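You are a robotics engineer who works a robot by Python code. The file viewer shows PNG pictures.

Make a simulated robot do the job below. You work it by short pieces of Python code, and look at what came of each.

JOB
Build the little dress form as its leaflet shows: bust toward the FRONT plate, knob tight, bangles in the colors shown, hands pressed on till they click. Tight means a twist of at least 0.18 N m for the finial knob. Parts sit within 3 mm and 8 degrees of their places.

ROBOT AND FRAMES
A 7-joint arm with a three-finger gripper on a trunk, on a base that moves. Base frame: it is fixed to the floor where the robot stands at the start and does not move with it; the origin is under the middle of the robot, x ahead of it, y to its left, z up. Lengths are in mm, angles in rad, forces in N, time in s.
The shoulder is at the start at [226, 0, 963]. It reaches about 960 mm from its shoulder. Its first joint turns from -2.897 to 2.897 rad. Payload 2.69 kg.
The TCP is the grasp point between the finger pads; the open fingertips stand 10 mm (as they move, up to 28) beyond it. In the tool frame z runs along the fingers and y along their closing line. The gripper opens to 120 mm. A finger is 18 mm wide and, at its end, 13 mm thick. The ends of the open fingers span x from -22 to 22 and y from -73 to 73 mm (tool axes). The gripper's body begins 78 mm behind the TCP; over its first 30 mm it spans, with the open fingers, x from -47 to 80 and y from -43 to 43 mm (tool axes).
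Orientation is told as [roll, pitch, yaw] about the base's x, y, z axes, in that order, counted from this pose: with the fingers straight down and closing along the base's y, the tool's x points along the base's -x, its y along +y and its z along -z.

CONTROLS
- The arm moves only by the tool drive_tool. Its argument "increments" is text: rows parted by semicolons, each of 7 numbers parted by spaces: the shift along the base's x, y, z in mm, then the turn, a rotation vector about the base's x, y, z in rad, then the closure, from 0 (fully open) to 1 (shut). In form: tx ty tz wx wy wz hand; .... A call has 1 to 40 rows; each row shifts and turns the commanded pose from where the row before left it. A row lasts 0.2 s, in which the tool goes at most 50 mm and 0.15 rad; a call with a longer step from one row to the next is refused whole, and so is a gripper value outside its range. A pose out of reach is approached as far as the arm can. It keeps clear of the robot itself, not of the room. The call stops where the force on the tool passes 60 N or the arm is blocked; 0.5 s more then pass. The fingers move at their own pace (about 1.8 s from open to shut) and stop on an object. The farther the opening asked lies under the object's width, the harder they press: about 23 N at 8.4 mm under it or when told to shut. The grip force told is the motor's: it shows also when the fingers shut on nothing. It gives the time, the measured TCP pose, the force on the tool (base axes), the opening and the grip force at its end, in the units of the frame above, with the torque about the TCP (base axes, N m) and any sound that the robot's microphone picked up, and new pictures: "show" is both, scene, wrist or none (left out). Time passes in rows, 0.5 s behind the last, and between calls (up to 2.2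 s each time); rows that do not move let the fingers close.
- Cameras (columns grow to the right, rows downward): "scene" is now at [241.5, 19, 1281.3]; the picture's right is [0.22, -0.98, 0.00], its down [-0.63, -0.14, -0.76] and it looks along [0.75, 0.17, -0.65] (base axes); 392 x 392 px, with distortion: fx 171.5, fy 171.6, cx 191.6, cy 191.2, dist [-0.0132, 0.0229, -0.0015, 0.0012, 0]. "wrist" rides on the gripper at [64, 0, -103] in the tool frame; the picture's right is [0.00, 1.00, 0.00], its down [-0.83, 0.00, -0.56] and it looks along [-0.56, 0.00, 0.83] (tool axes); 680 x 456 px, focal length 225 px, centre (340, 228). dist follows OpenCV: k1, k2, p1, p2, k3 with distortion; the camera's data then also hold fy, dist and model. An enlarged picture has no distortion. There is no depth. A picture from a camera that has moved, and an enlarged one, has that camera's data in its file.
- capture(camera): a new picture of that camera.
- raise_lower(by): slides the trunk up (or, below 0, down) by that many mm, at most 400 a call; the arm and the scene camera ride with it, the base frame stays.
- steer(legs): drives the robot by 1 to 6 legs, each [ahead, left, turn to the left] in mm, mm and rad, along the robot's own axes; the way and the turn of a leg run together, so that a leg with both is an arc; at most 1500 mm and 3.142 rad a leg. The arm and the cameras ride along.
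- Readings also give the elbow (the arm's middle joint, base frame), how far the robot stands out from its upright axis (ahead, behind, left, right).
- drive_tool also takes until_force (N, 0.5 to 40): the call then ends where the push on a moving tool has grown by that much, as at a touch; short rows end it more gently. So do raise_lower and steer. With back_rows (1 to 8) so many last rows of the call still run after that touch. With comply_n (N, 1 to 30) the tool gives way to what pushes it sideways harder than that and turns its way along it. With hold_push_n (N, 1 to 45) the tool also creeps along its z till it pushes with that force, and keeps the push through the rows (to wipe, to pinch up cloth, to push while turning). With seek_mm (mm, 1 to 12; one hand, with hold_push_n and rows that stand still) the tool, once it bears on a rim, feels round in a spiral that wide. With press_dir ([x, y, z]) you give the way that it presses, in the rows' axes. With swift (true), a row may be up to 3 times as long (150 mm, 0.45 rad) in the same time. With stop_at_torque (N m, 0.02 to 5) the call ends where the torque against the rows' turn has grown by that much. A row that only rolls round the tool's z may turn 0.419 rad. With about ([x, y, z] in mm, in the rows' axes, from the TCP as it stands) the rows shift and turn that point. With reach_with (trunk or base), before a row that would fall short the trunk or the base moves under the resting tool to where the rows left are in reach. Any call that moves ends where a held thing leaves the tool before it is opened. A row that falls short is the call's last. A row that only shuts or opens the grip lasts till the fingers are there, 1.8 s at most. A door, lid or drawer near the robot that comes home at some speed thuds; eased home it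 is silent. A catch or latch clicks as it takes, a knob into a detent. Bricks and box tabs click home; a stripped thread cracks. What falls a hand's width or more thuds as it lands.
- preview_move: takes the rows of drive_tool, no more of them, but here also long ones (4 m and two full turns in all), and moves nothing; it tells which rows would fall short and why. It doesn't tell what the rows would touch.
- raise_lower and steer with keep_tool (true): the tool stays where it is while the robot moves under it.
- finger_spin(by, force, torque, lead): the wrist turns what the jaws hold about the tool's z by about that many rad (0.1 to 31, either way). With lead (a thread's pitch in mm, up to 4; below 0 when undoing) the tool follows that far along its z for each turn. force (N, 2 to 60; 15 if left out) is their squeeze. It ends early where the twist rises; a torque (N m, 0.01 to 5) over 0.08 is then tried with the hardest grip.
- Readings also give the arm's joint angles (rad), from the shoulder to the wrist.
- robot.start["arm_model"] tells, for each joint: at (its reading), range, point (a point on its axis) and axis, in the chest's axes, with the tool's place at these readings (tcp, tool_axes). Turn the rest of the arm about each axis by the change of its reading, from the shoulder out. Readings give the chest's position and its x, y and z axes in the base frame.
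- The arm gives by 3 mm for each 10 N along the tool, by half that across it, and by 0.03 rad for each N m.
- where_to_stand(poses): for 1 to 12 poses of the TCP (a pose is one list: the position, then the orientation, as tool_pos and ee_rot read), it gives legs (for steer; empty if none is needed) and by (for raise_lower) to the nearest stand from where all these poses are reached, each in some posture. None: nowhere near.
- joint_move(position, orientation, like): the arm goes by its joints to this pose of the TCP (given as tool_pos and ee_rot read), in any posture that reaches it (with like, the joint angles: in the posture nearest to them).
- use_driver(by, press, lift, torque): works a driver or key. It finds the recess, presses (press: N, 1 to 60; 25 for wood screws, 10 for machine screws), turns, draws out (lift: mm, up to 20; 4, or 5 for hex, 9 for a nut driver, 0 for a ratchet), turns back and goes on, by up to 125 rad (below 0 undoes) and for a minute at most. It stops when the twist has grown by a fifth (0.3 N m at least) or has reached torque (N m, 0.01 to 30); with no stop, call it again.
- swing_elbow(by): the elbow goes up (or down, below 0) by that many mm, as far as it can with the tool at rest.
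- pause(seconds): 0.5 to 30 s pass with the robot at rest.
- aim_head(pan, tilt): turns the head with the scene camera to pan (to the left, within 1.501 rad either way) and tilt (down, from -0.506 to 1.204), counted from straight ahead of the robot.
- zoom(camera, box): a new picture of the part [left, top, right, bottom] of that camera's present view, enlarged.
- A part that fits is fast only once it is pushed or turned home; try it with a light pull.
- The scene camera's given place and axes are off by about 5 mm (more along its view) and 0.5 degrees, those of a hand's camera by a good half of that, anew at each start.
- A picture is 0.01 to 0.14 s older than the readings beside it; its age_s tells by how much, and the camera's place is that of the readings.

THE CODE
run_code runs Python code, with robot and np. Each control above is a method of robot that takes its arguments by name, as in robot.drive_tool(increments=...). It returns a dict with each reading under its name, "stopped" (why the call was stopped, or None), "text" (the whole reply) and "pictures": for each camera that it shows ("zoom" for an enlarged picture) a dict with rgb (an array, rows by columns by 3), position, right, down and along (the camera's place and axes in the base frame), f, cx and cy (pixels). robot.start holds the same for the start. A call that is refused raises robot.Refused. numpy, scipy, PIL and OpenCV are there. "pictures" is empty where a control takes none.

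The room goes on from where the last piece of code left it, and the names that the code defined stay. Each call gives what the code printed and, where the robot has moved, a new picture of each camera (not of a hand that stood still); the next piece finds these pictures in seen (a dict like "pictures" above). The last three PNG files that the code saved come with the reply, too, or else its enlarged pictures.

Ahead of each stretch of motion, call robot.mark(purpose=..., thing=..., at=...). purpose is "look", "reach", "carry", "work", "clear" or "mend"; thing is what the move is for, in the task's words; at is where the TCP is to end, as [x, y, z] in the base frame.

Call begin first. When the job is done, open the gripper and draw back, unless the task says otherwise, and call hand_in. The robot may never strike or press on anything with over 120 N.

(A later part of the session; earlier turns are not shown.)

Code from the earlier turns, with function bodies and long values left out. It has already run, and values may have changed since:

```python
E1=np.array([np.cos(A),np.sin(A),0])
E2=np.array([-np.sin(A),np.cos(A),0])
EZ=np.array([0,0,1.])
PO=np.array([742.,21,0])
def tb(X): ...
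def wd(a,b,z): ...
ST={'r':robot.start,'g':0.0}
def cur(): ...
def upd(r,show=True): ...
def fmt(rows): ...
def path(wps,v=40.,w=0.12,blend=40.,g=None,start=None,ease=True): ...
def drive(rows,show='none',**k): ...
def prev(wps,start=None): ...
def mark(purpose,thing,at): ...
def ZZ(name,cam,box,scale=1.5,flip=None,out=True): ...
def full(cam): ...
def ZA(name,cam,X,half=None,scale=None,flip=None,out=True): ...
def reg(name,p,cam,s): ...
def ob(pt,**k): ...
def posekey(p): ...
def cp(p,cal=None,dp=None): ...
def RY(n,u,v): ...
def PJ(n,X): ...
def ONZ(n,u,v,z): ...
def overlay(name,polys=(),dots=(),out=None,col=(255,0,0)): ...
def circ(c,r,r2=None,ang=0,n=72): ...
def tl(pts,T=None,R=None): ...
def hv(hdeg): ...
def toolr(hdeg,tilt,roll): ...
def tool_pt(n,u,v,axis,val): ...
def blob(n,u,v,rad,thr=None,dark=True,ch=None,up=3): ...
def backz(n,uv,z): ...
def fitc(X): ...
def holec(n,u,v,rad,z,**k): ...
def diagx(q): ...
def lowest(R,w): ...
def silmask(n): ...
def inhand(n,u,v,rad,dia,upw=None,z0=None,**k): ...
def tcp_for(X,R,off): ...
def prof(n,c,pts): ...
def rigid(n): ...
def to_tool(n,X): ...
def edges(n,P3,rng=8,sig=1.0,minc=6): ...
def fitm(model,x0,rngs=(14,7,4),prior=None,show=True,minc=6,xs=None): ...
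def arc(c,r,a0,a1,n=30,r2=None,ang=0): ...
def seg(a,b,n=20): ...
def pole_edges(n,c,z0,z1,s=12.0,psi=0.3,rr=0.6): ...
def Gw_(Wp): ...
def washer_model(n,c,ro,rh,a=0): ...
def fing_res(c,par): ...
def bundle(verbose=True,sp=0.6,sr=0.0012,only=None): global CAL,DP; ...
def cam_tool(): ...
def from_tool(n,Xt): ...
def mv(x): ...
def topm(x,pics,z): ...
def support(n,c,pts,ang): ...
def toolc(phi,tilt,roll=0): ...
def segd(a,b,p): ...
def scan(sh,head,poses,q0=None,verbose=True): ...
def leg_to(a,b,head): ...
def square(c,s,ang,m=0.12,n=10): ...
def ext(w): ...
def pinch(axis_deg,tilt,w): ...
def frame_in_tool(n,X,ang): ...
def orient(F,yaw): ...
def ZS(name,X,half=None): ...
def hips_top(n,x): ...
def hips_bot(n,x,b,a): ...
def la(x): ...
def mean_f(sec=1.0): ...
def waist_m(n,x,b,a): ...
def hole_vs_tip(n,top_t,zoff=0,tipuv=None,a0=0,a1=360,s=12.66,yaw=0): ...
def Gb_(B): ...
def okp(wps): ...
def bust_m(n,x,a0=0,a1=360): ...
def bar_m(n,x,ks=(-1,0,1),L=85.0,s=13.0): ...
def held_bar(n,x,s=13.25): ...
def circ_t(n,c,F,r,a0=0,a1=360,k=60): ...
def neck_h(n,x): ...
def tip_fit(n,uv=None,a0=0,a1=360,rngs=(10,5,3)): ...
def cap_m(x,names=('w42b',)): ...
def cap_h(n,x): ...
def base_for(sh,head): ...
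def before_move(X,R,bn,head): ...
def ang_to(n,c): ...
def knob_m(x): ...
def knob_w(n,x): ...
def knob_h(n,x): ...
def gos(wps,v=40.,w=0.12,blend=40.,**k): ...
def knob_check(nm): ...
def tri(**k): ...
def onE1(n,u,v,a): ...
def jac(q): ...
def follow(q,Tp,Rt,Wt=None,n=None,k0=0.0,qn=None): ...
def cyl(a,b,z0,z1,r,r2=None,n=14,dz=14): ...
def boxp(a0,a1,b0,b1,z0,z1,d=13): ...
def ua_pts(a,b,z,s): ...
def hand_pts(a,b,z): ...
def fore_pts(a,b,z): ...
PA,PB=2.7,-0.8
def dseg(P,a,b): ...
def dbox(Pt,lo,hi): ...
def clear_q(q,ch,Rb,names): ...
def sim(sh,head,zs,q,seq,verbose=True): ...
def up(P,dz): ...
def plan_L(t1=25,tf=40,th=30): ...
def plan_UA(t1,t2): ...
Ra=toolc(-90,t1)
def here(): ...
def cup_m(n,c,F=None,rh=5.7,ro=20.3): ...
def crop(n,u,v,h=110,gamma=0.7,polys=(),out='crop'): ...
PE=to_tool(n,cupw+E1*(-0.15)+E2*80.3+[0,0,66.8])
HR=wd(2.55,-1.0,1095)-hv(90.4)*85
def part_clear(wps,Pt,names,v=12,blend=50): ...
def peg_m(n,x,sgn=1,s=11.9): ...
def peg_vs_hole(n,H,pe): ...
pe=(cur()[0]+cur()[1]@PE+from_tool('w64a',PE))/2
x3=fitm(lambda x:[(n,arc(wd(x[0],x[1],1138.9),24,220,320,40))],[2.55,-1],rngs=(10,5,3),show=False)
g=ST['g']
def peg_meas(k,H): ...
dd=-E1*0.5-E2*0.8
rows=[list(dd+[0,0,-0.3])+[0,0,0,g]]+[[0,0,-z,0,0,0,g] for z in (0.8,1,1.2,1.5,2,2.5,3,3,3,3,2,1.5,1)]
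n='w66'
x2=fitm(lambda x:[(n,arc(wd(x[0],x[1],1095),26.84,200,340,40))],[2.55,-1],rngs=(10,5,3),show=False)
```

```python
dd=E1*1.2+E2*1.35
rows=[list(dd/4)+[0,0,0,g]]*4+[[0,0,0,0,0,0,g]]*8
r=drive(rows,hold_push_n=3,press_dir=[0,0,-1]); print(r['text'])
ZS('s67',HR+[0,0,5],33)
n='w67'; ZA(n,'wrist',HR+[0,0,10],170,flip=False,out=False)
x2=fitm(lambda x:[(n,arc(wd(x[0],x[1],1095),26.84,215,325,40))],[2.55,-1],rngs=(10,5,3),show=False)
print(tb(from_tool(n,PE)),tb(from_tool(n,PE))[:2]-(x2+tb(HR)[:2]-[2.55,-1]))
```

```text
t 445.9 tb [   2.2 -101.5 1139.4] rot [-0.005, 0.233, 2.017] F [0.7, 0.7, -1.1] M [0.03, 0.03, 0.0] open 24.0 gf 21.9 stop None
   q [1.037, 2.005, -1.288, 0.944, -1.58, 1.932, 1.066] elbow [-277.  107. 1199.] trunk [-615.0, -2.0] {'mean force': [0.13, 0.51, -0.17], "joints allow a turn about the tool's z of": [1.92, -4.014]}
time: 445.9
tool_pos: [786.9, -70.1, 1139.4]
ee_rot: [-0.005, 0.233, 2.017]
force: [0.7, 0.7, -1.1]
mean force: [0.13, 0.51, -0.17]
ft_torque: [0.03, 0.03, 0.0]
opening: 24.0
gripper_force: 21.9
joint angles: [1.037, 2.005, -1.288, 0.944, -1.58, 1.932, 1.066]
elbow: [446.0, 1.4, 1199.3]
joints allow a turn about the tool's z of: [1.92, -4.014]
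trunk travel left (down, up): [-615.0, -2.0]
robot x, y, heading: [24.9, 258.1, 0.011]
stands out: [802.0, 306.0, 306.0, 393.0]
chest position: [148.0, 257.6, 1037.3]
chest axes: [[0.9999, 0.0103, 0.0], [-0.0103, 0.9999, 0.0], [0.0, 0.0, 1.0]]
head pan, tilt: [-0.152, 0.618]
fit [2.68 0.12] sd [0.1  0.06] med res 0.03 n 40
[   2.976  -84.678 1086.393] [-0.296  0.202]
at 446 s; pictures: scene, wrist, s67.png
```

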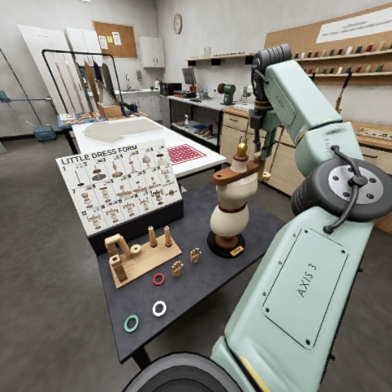

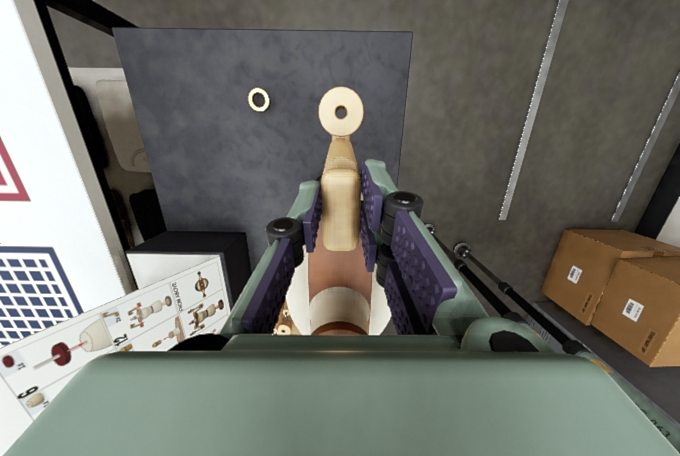

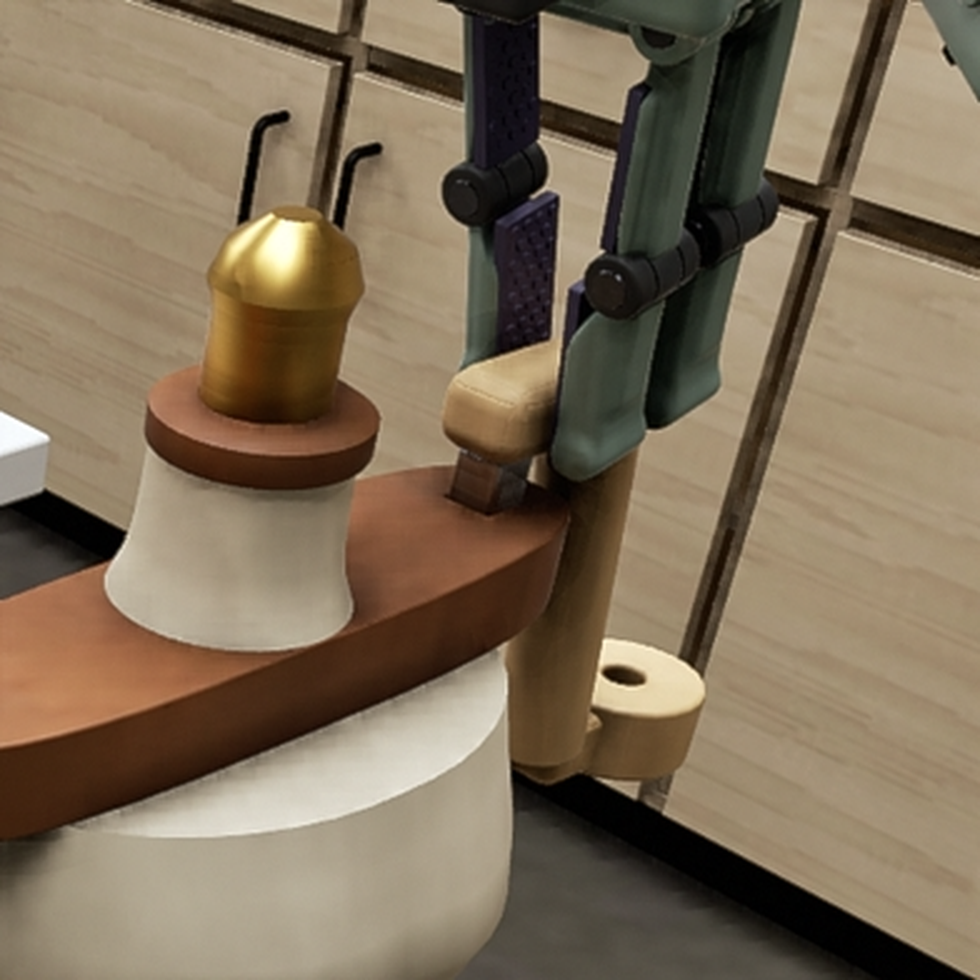

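```python
rows=[[0,0,-z,0,0,0,g] for z in (2,3,3,2,1.5,1.2,1,1,1,1)]
r=drive(rows,until_force=4)
F,M=mean_f(0.5)
ZS('s68',HR+[0,0,5],33)
print(tb(cur()[0]+cur()[1]@PE))
```

```text
t 447.9 tb [   1.5 -102.  1129.4] rot [-0.005, 0.235, 2.017] F [0.7, -0.4, -1.4] M [0.0, 0.04, 0.0] open 24.0 gf 22.9 stop stopped in row 8: the force on the tool changed by as much as was asked; the commanded pose now lies on the row's line, as far along as the tool got
   q [1.052, 1.99, -1.288, 0.984, -1.58, 1.92, 1.086] elbow [-283.  102. 1196.] trunk [-615.0, -2.0] {"joints allow a turn about the tool's z of": [1.92, -4.014], 'stopped in row 8': "the force on the tool changed by as much as was asked; the commanded pose now lies on the row's line, as far along as the tool got"}
F [-0.11 -0.05 -0.42] M [0.017 0.036 0.04 ] tb [   1.5 -102.5 1129.4] [-0.005, 0.233, 2.017] ['mean force']
[   2.21   -84.556 1075.63 ]
at 448 s; pictures: scene, wrist, s68.png
```

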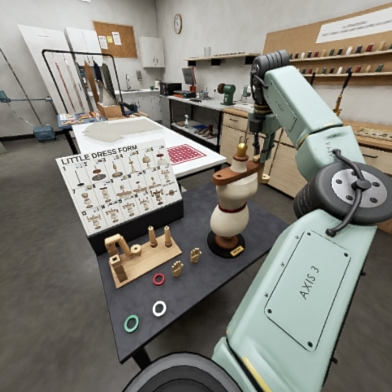

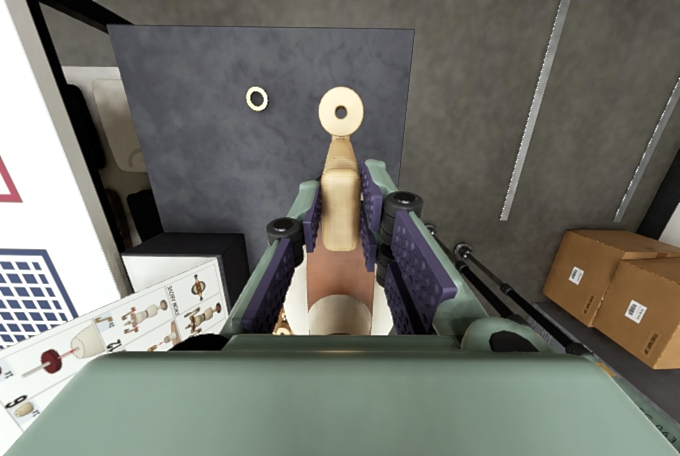

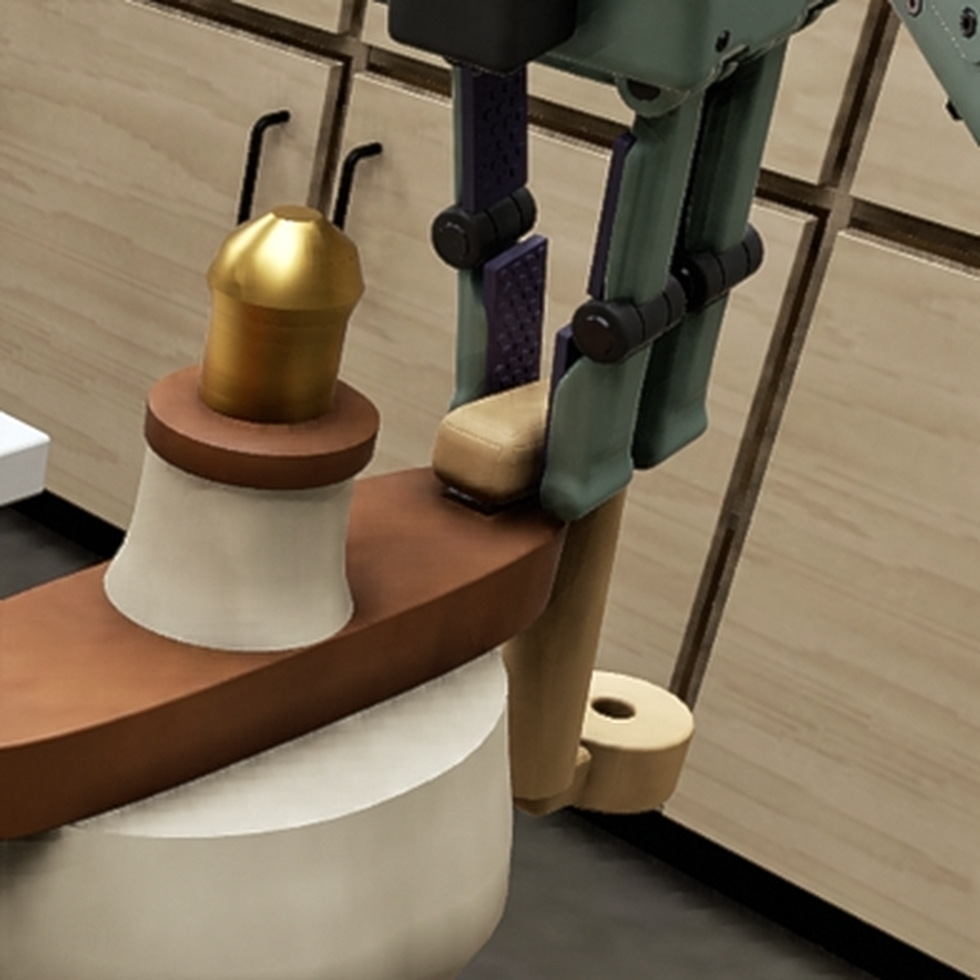

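```python
r=drive([[0,0,0,0,0,0,g]]*5,hold_push_n=4,press_dir=[0,0,-1])
ZS('s69',HR+[0,0,5],33)
print(tb(cur()[0]+cur()[1]@PE))
u,v=PJ('s69',HR+[0,0,8])[0]; cf=crop('s69',u,v,100,0.8)
```

```text
t 449.6 tb [   2.8 -101.9 1127.4] rot [0.001, 0.236, 2.021] F [2.0, -0.4, 4.5] M [-0.01, 0.07, -0.02] open 24.0 gf 22.7 stop None
   q [1.052, 1.988, -1.29, 0.986, -1.58, 1.918, 1.087] elbow [-284.  104. 1196.] trunk [-615.0, -2.0] {'mean force': [0.52, -0.66, 2.1], "joints allow a turn about the tool's z of": [1.92, -4.014]}
[   3.132  -84.103 1073.572]
at 450 s; pictures: scene, wrist, s69.png, crop.png
```

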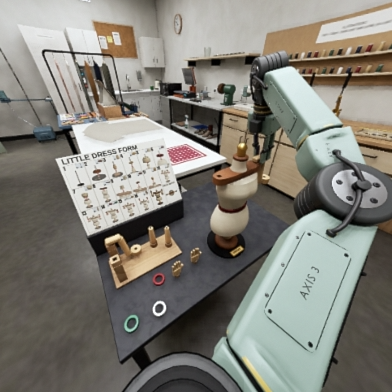

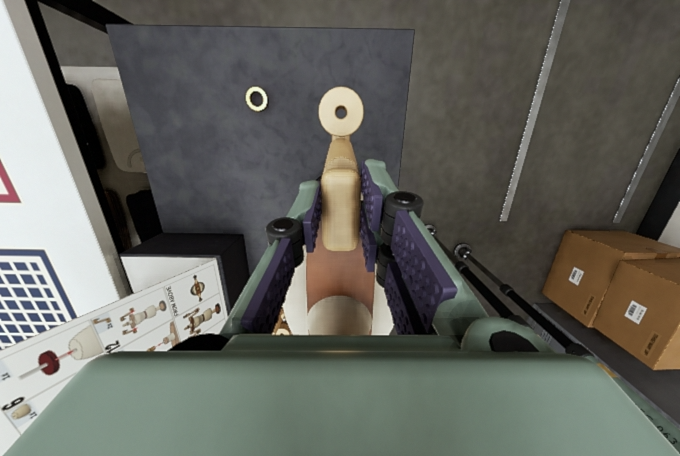

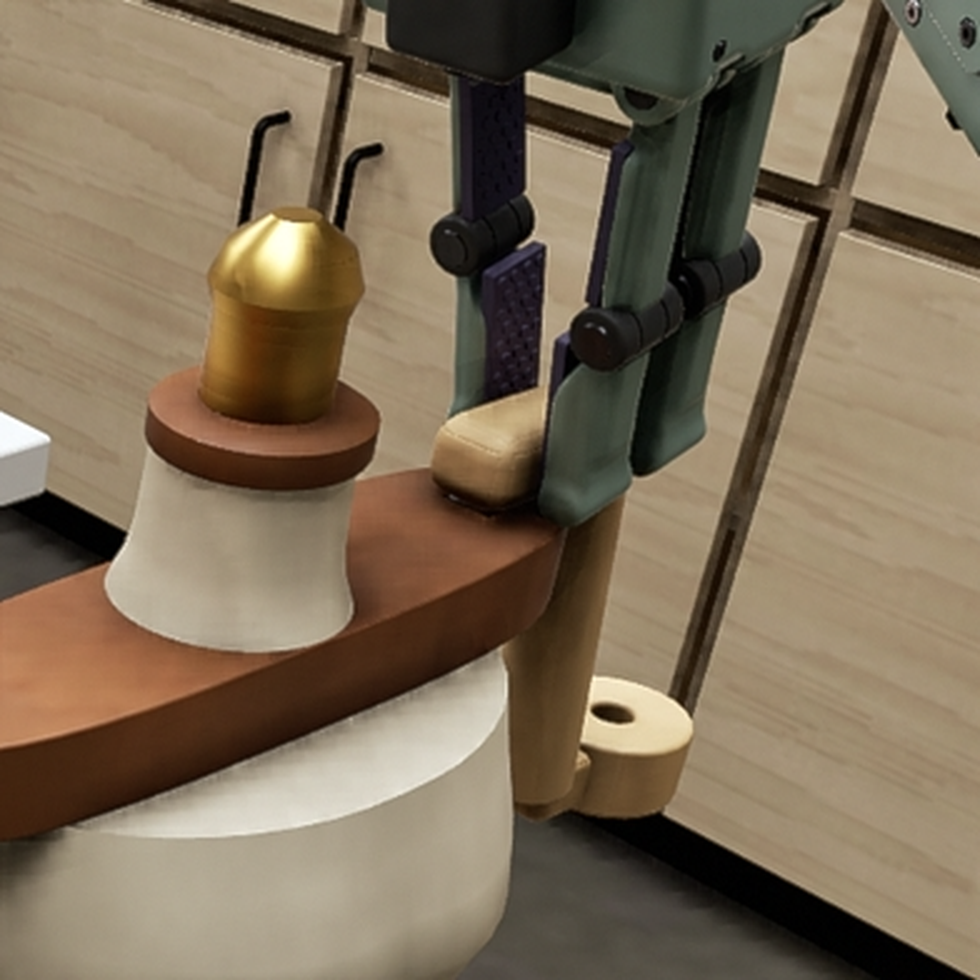

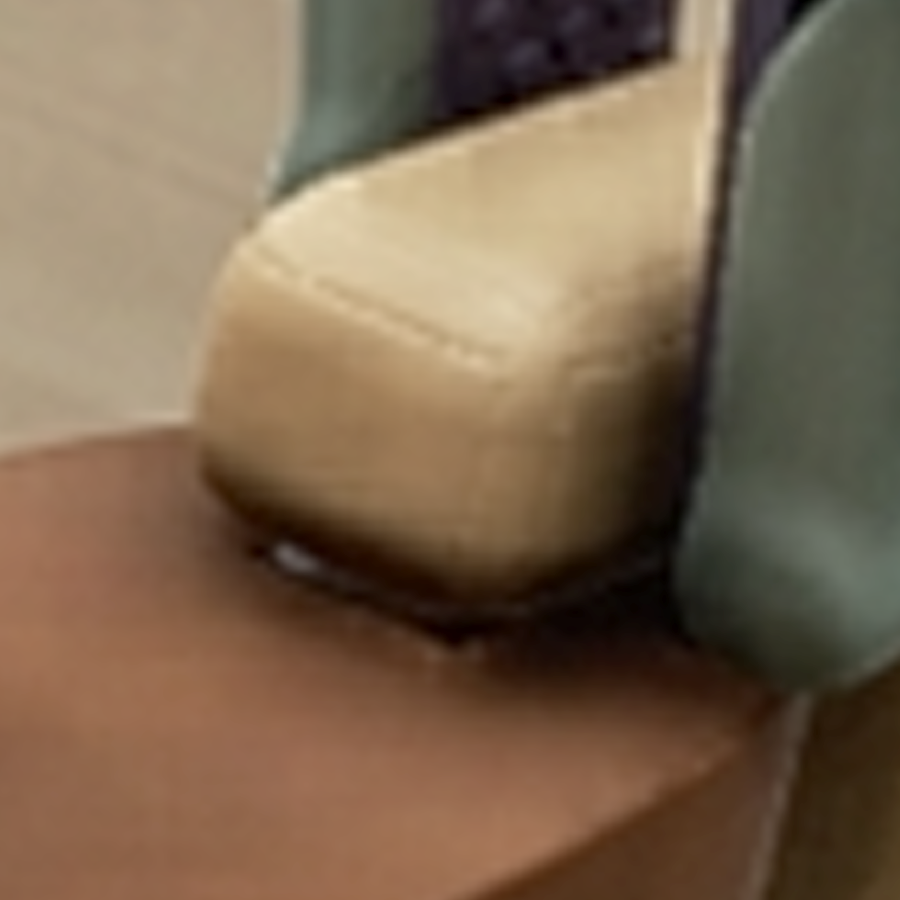

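```python
T,R=cur(); t2=8; Rb=toolc(-90,t2); Tpre=wd(158.5,417.5,883+70)
wps=[(T+[0,0,34],None,0.62),(wd(-105,-85,1168),Ra),(wd(-105,170,1100),Ra),(wd(40,350,1010),Rb),(Tpre,Rb,0.6)]
sh_,hd,zs,q=here()
sim(sh_,hd,zs,q,[('back',[w[:2] for w in wps]+[(Tpre-[0,0,70],Rb)],['torso','leaflet','posts','ua2','fA','fB','uaR'])])
def finger_pts(w):
    e=ext(w); return np.array([[x,s*(w/2+t),z] for s,xs in ((1,(-22,-4,4,22)),(-1,(-9,9))) for x in xs for t in (0,13) for z in (e,e-12,e-25,e-40,e-55)]+[[x,s*(w/2+20),-28] for s,xs in ((1,(-24,0,24)),(-1,(-11,11))) for x in xs])
print(part_clear(wps,finger_pts(46),['torso','uaR','fA','fB','ua2'],blend=40).round(0))
print(robot.preview_move(increments=fmt(path(wps,40,0.12,40)))['text'])
```

```text
Traceback (most recent call last):
  File "code180", line 5, in <module>
    sim(sh_,hd,zs,q,[('back',[w[:2] for w in wps]+[(Tpre-[0,0,70],Rb)],['torso','leaflet','posts','ua2','fA','fB','uaR'])])
    ~~~^^^^^^^^^^^^^^^^^^^^^^^^^^^^^^^^^^^^^^^^^^^^^^^^^^^^^^^^^^^^^^^^^^^^^^^^^^^^^^^^^^^^^^^^^^^^^^^^^^^^^^^^^^^^^^^^^^^^
  File "code162", line 42, in sim
    q,Q=follow(q,Rb.T@(T-ch),Rb.T@R); p,RR,_,_=fk(q)
                             ~~~~^~
ValueError: matmul: Input operand 1 does not have enough dimensions (has 0, gufunc core with signature (n?,k),(k,m?)->(n?,m?) requires 1)
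at 450 s; pictures: none, as the robot has not moved
```

```python
def finger_pts(w):
    e=ext(w); return np.array([[x,s*(w/2+t),z] for s,xs in ((1,(-22,-4,4,22)),(-1,(-9,9))) for x in xs for t in (0,13) for z in (e,e-12,e-25,e-40,e-55)]+[[x,s*(w/2+20),-28] for s,xs in ((1,(-24,0,24)),(-1,(-11,11))) for x in xs])
def check(wps,names,held=None,w=46,v=40,ww=0.12,blend=40,extra=(),pnames=None):
    R=cur()[1]; P=[]
    for wp in wps:
        R=R if wp[1] is None else wp[1]; P.append((wp[0],R))
    sh_,hd,zs,q=here(); sim(sh_,hd,zs,q,[('path',P+list(extra),names)])
    pn=[k for k in (pnames or names) if k!='table']
    print('  fingers',part_clear(wps,finger_pts(w),pn,blend=blend).round(0).astype(int).tolist())
    if held is not None: print('  held',part_clear(wps,held,pn,blend=blend).round(0).astype(int).tolist())
    print(' ',robot.preview_move(increments=fmt(path(wps,v,ww,blend)))['text'])
wps=[(T+[0,0,42],None,0.62),(wd(-105,-90,1172),Ra),(wd(-105,170,1100),Ra),(wd(40,350,1010),Rb),(Tpre,Rb,0.6)]
check(wps,['torso','leaflet','posts','ua2','fA','fB','uaR'],extra=[(Tpre-[0,0,70],Rb)])
```

```text
path      err    0 arm   84 upper/torso   hand   52 box/torso     [ 0.4   2.   -1.73  1.76 -1.26  1.46  2.44] elbow [ -99.  205. 1182.]
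  fingers [6, 10, 12, 20, 24, 28, 28, 28, 28, 32, 39, 46, 52, 57, 60, 62, 58, 53, 50, 48, 47, 47, 43, 42, 39, 39, 38, 39, 40, 44, 48, 48, 51, 55, 60, 64, 70, 76, 82, 89, 97, 105, 114, 123, 129, 135, 142, 150, 158, 166, 175, 184, 182, 171, 161, 151, 141, 131, 122, 112, 104, 96, 88, 82, 77, 73, 68, 64, 59, 56, 54]
  would fall short: row 6, 7, 8, 9, 10, 11 (row 6: the arm would meet the robot's body; short by 14.0 mm and 0.0 rad; another posture of the arm reaches the last pose; with reach_with the robot looks for a place from which the rows are in reach)
at 450 s; pictures: scene, wrist
```

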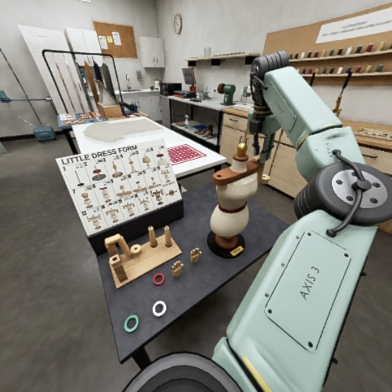

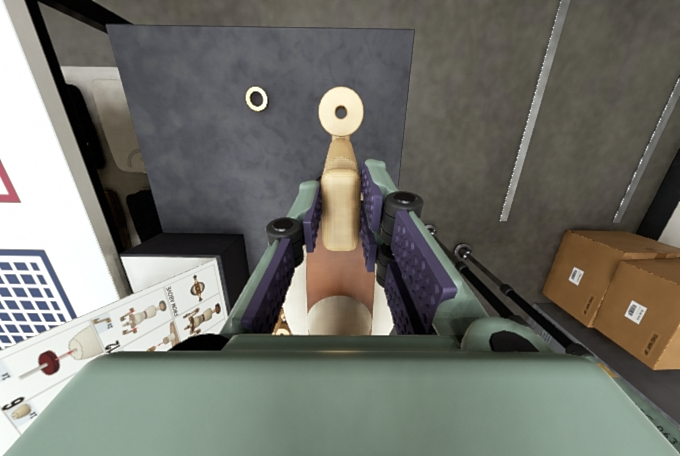

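```python
for w1,w2 in (((-110,-95,1150),(-120,140,1060)),((-100,-95,1155),(-105,100,1080))):
    wps=[(T+[0,0,38],None,0.62),(wd(*w1),Ra),(wd(*w2),Ra),(wd(40,350,1000),Rb),(Tpre,Rb,0.6)]
    check(wps,['torso','leaflet','posts','ua2','fA','fB','uaR'],extra=[(Tpre-[0,0,70],Rb)])
```

```text
path      err    0 arm   69 upper/torso   hand   50 box/torso     [ 0.41  1.94 -1.68  1.76 -1.31  1.51  2.45] elbow [ -96.  198. 1165.]
  fingers [6, 10, 12, 18, 20, 20, 19, 17, 17, 24, 33, 42, 47, 51, 54, 50, 44, 38, 34, 28, 26, 21, 22, 19, 19, 20, 25, 29, 34, 40, 47, 55, 55, 57, 59, 63, 67, 71, 76, 83, 90, 99, 108, 117, 125, 131, 138, 146, 154, 163, 171, 174, 172, 164, 154, 145, 135, 126, 117, 108, 99, 91, 84, 78, 74, 70, 66, 63, 58, 56, 54]
  every row is in reach
  path      err    0 arm   65 upper/torso   hand   48 body/torso    [ 0.41  1.93 -1.67  1.76 -1.32  1.52  2.46] elbow [ -95.  196. 1160.]
  fingers [6, 10, 12, 18, 21, 21, 20, 19, 19, 25, 33, 40, 45, 47, 48, 46, 39, 35, 29, 26, 20, 19, 13, 14, 11, 13, 16, 24, 27, 33, 37, 33, 33, 35, 41, 48, 57, 66, 77, 87, 96, 103, 110, 118, 127, 137, 146, 156, 165, 172, 170, 164, 154, 145, 135, 126, 117, 108, 99, 91, 84, 78, 74, 70, 66, 63, 58, 56, 54]
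  every row is in reach
at 450 s; pictures: scene, wrist
```

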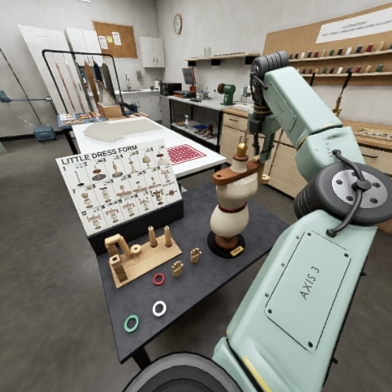

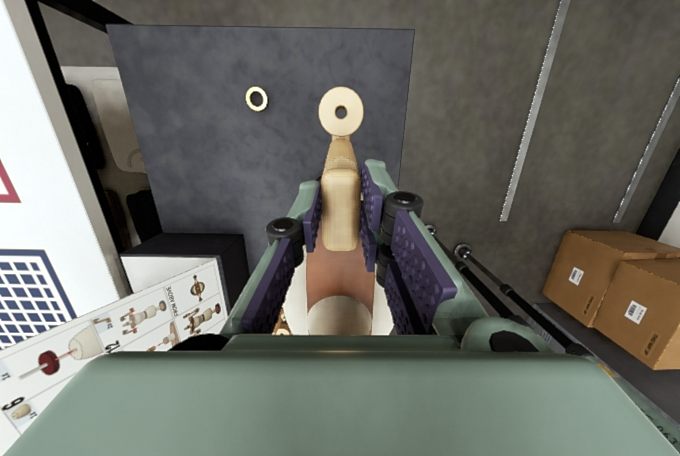

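```python
wps=[(T+[0,0,44],None,0.62),(wd(-120,-95,1150),Ra),(wd(-128,140,1068),Ra),(wd(40,350,1000),Rb),(Tpre,Rb,0.6)]
t=robot.preview_move(increments=fmt(path(wps,36,0.12,40)))['text']; assert 'every row' in t,t
mark('clear','upper arm, right (step 12)',wps[0][0])
r=drive([[0,0,0,0,0,0,0.62]]); assert r['opening']>42
ZS('s70',HR+[0,0,-25],33)
mark('reach','upper arm, left (step 12)',Tpre)
r=gos(wps,v=36,blend=40)
ZA('w71a','wrist',wd(158.5,400,850),110,flip=False); ZA('w71b','wrist',wd(142,255,810),100,flip=False)
```

```text
t 451.5 tb [   2.3 -101.9 1131.9] rot [-0.004, 0.236, 2.019] F [0.0, 0.4, 0.5] M [0.0, 0.0, -0.02] open 45.3 gf 0.0 stop None
   q [1.047, 1.995, -1.29, 0.972, -1.578, 1.923, 1.08] elbow [-284.  106. 1194.] trunk [-615.0, -2.0] {'mean force': [0.15, -0.09, 0.23], "joints allow a turn about the tool's z of": [1.92, -4.014]}
t 458.0 tb [157.8 416.9 948.1] rot [-0.002, 0.139, 2.004] F [0.1, -0.4, -0.4] M [-0.02, 0.04, 0.02] open 47.5 gf 0.1 stop None
   q [0.428, 1.937, -1.518, 1.716, -1.292, 1.672, 2.442] elbow [ -99.  195. 1170.] trunk [-615.0, -2.0] {"joints allow a turn about the tool's z of": [0.524, -5.411]}
at 458 s; pictures: scene, wrist, s70.png, w71a.png, w71b.png
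```

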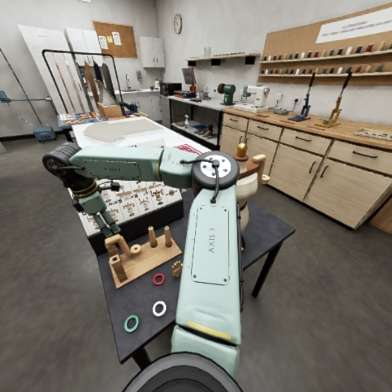

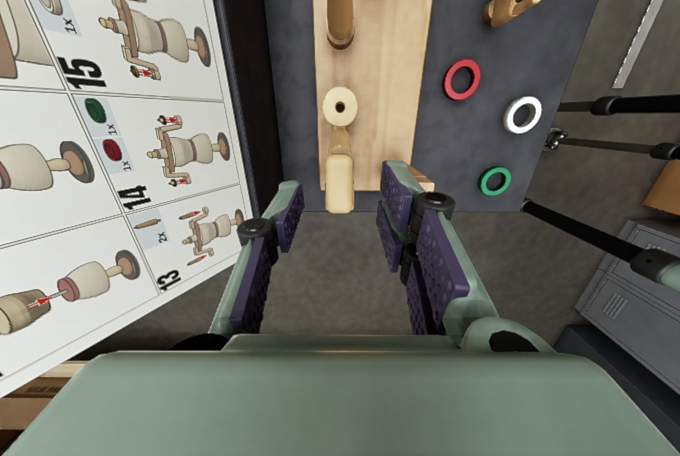

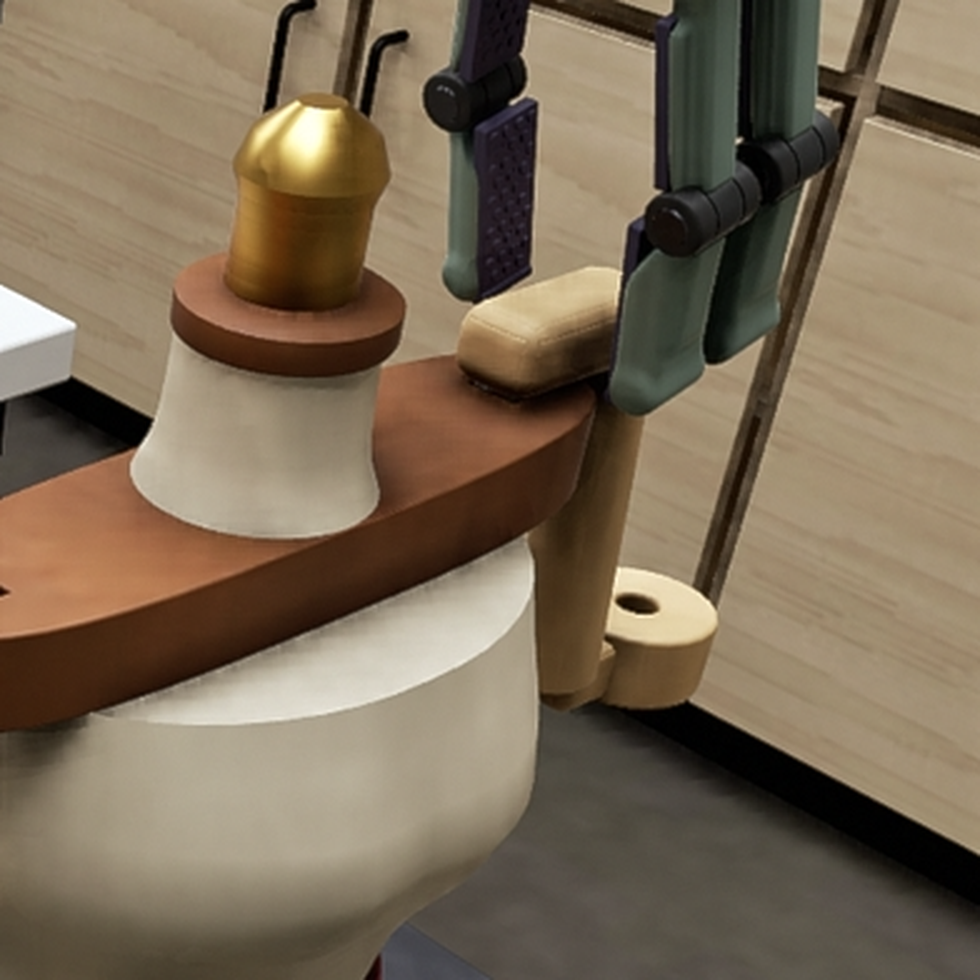

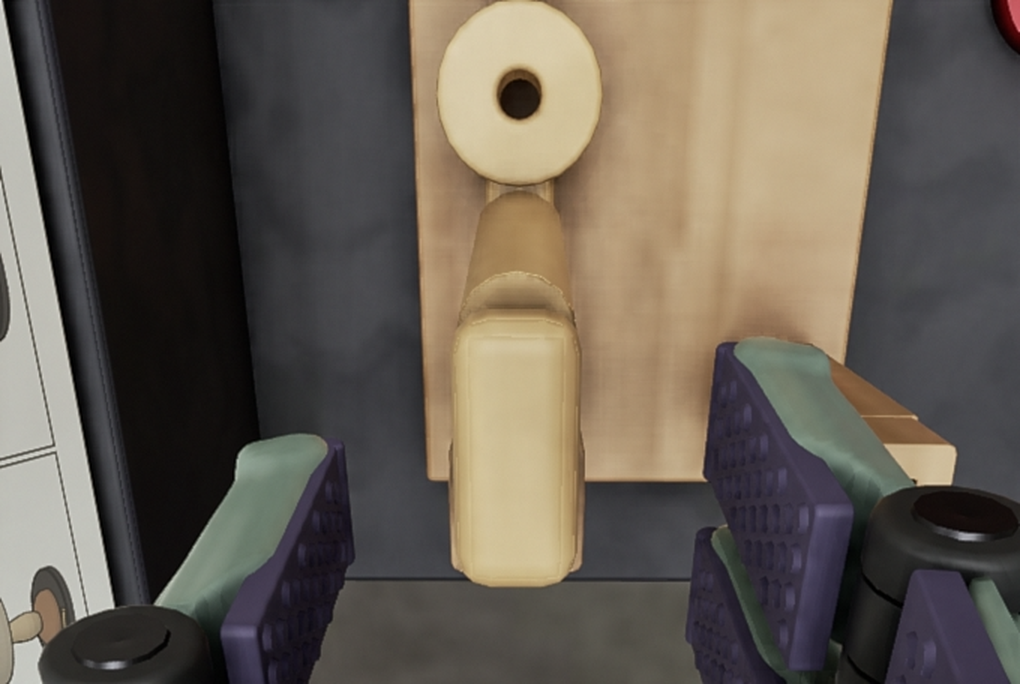

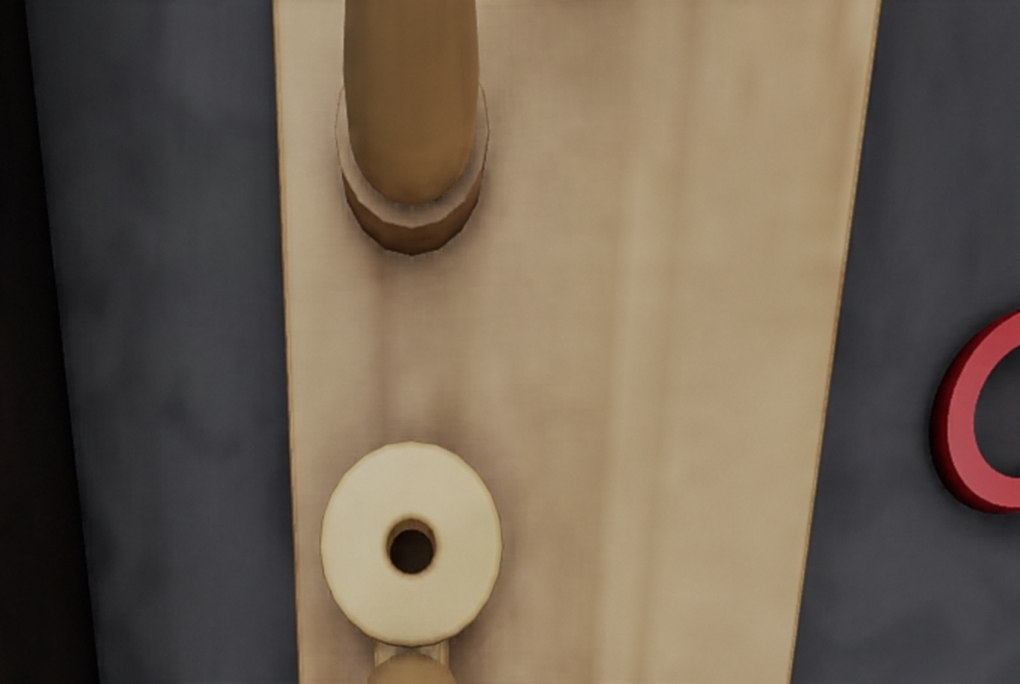

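```python
n='w71a'
xc2=fitm(lambda x:cup_m(n,wd(x[0],x[1],764)),[159,357.5],rngs=(12,5,3),show=False)
a=(tb(ONZ(n,453,400,866))+tb(ONZ(n,581,400,866)))/2; print(a,tb(ONZ(n,516,586,868)),(tb(ONZ(n,453,570,850))+tb(ONZ(n,581,570,850)))/2)
T,R=cur(); Tc=from_tool(n,[0,0,0]); print(tb(T),tb(Tc))
Tg=wd((a[0]+xc2[0])/2,xc2[1]+60.5,883.2)+(T-Tc)*[0.7,0.7,0.3]; print(tb(Tg),Tg[2]+lowest(Rb,24))
mark('reach','upper arm, left (step 12)',Tg)
r=gos([(Tg,Rb,0.64)],v=26)
ZA('w72a','wrist',wd(159,395,850),140,flip=False,out=False); n='w72a'
xc=fitm(lambda x:cup_m(n,wd(x[0],x[1],764.3)),list(xc2),rngs=(12,5,3)); print(to_tool(n,wd(*xc,764.3)),tb(from_tool(n,[0,0,0])))
```

```text
fit [158.11 356.52] sd [0.03 0.03] med res 0.31 n 139
[157.916 409.94  866.   ] [158.108 445.79  868.   ] [158.066 449.43  850.   ]
[157.764 416.885 948.1  ] [156.512 415.77  947.37 ]
[158.89  417.797 883.419] 854.6180869278245
t 459.3 tb [157.  417.7 882. ] rot [-0.003, 0.142, 2.006] F [-0.1, 0.6, -0.6] M [0.0, -0.02, -0.01] open 43.0 gf 0.2 stop None
   q [0.419, 1.864, -1.616, 1.768, -1.381, 1.581, 2.477] elbow [ -91.  191. 1142.] trunk [-615.0, -2.0] {"joints allow a turn about the tool's z of": [0.524, -5.411]}
fit [158.29 356.82] sd [0.03 0.03] med res 0.31 n 146
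[ 42.367  -0.355 125.119] [157.703 416.301 882.249]
at 459 s; pictures: scene, wrist, w72a.png
```

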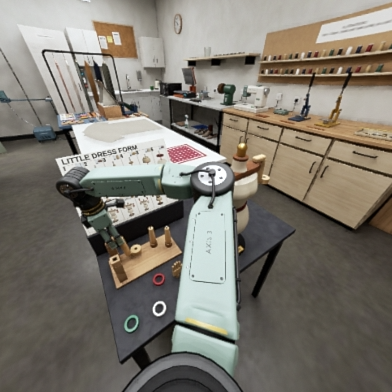

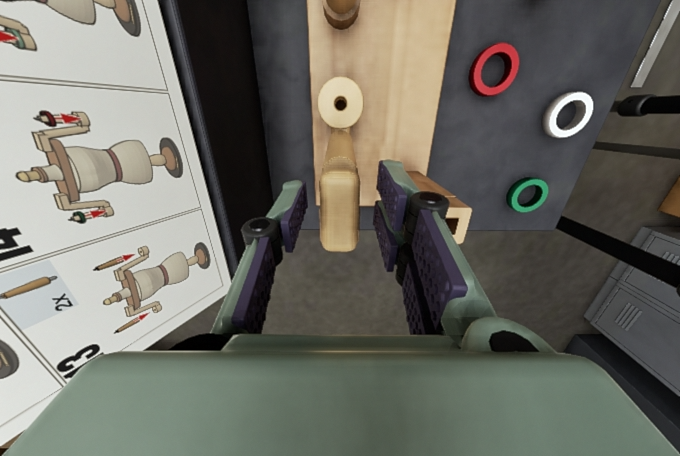

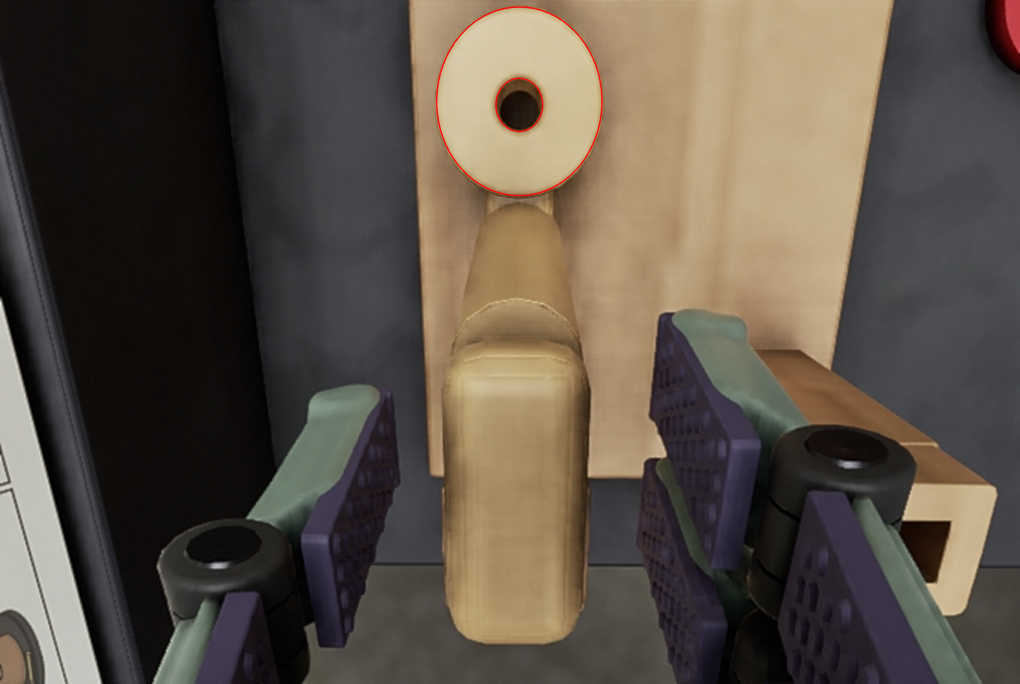

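```python
r=drive([[0,0,0,0,0,0,0.9]]); g=ST['g']; assert r['gripper_force']>18
mark('carry','upper arm, left (step 12)',wd(PA,PB+104,1127))
r=drive([[0,0,z,0,0,0,g] for z in (2,3,4,5,5,5,5,5,4)],until_force=5)
n='w73b'; ZA(n,'wrist',cur()[0]+wd(159,395,850)-wd(157.5,417,882),140,flip=False,out=False)
Tw=from_tool(n,[42.37,-0.35,125.12])
xc=fitm(lambda x:cup_m(n,wd(x[0],x[1],x[2])),list(tb(Tw)),rngs=(10,5,3),prior=lambda x:[(x[2]-tb(Tw)[2])/0.05]); print(to_tool(n,wd(*xc)))
zb=xc[2]+101.7
xe=fitm(lambda x:[(n,seg(wd(x[0]+s*11.9,xc[1]+81,zb),wd(x[0]+s*11.9,xc[1]+86,zb),10)) for s in (1,-1)],[xc[0]],rngs=(10,5,3),minc=3,show=False); print(xe-xc[0])
ZS('s73',cur()[0]+[0,0,-50],33)
```

```text
t 460.2 tb [156.8 417.7 881.9] rot [-0.003, 0.142, 2.008] F [-0.6, -1.4, 0.5] M [0.0, 0.0, 0.07] open 24.4 gf 23.0 stop None
   q [0.419, 1.864, -1.616, 1.768, -1.381, 1.581, 2.475] elbow [ -91.  191. 1142.] trunk [-615.0, -2.0] {'mean force': [-0.59, -0.47, 0.14], "joints allow a turn about the tool's z of": [0.524, -5.411]}
t 462.5 tb [159.6 417.  918.6] rot [0.004, 0.14, 2.009] F [-1.2, 0.3, -4.1] M [0.1, 0.03, 0.0] open 25.0 gf 23.1 stop None
   q [0.415, 1.897, -1.555, 1.728, -1.332, 1.648, 2.45] elbow [ -94.  193. 1156.] trunk [-615.0, -2.0] {"joints allow a turn about the tool's z of": [0.524, -5.411]}
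fit [160.13 357.11 802.6 ] sd [0.23 0.12 0.05] med res 0.81 n 18
[ 43.066  -0.194 125.22 ]
fit [160.36] sd [0.05] med res 0.27 n 17
[0.227]
at 463 s; pictures: scene, wrist, w73b.png, s73.png
```

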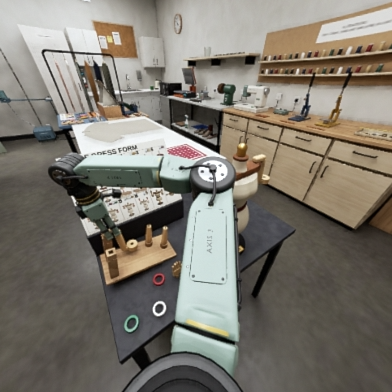

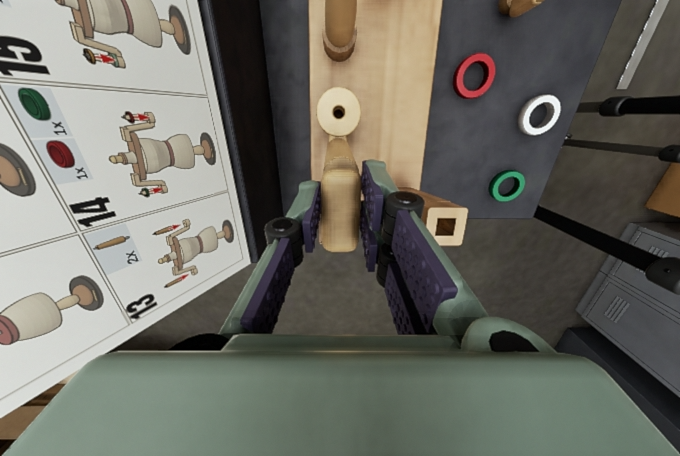

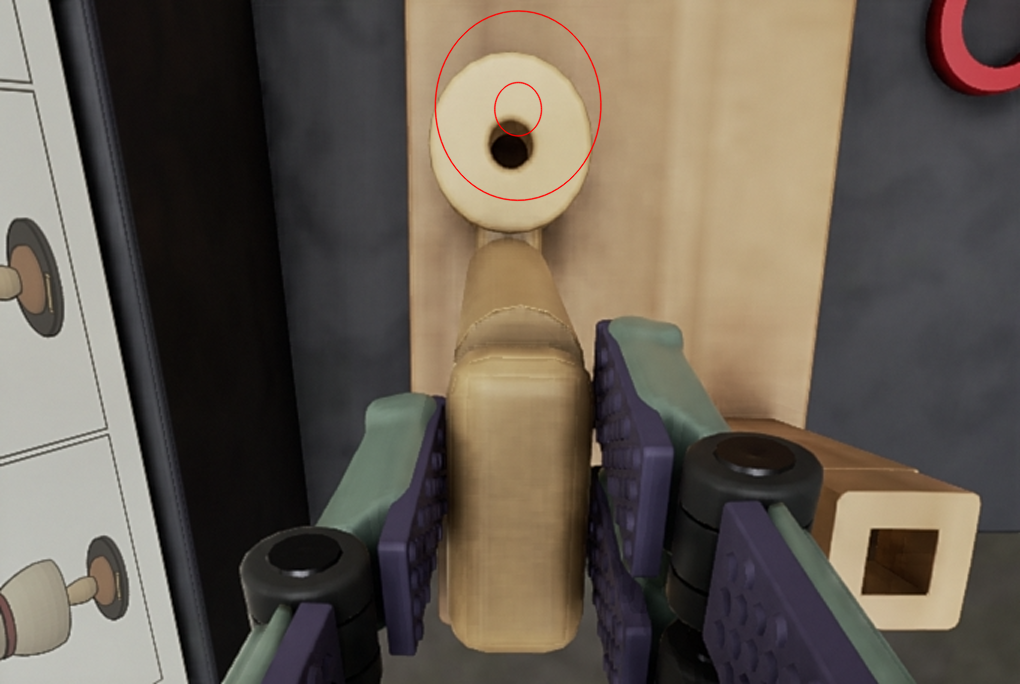

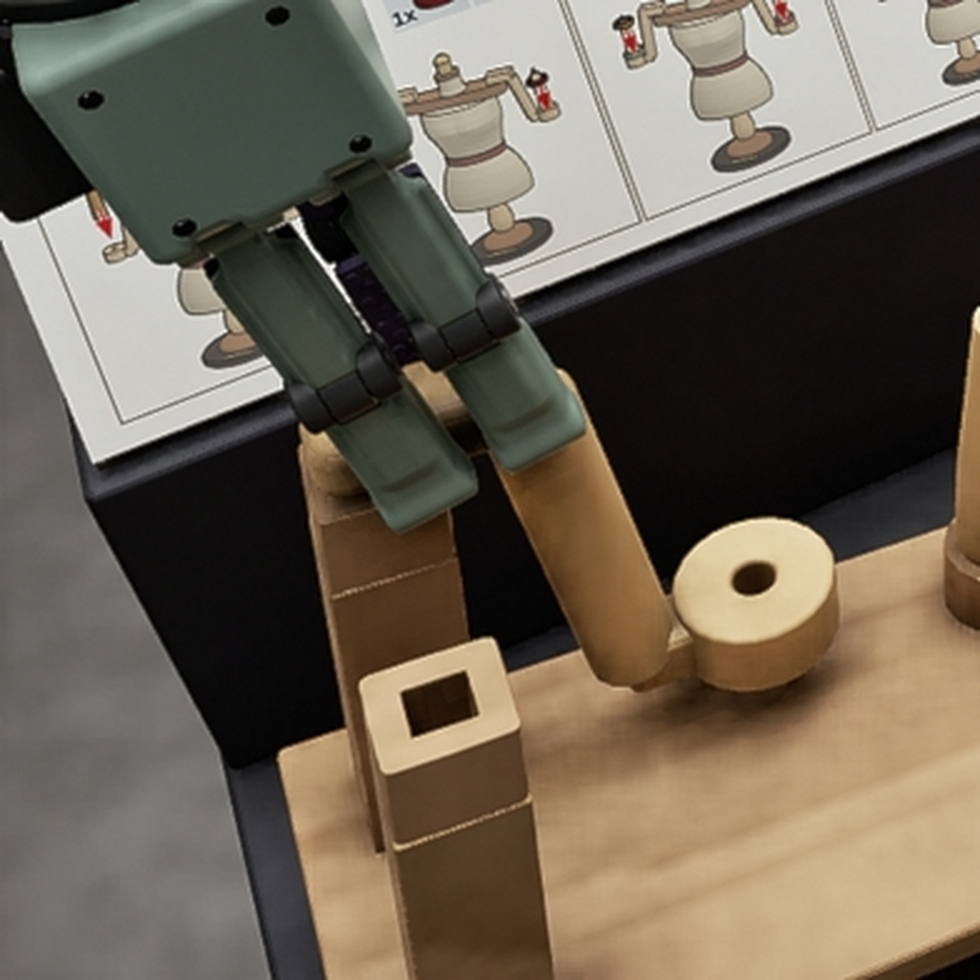

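```python
ZS('s74',wd(125,330,790),50)
n='s74'
overlay(n,[np.array([wd(59,197,731),wd(189,197,731),wd(189,465,731),wd(59,465,731),wd(59,197,731)])])
F,M=mean_f(0.5)
```

```text
F [-0.19  0.24 -4.63] M [ 0.135 -0.019  0.02 ] tb [159.7 417.1 918.7] [0.004, 0.142, 2.009] ['mean force']
at 463 s; pictures: scene, wrist, s74.png
```

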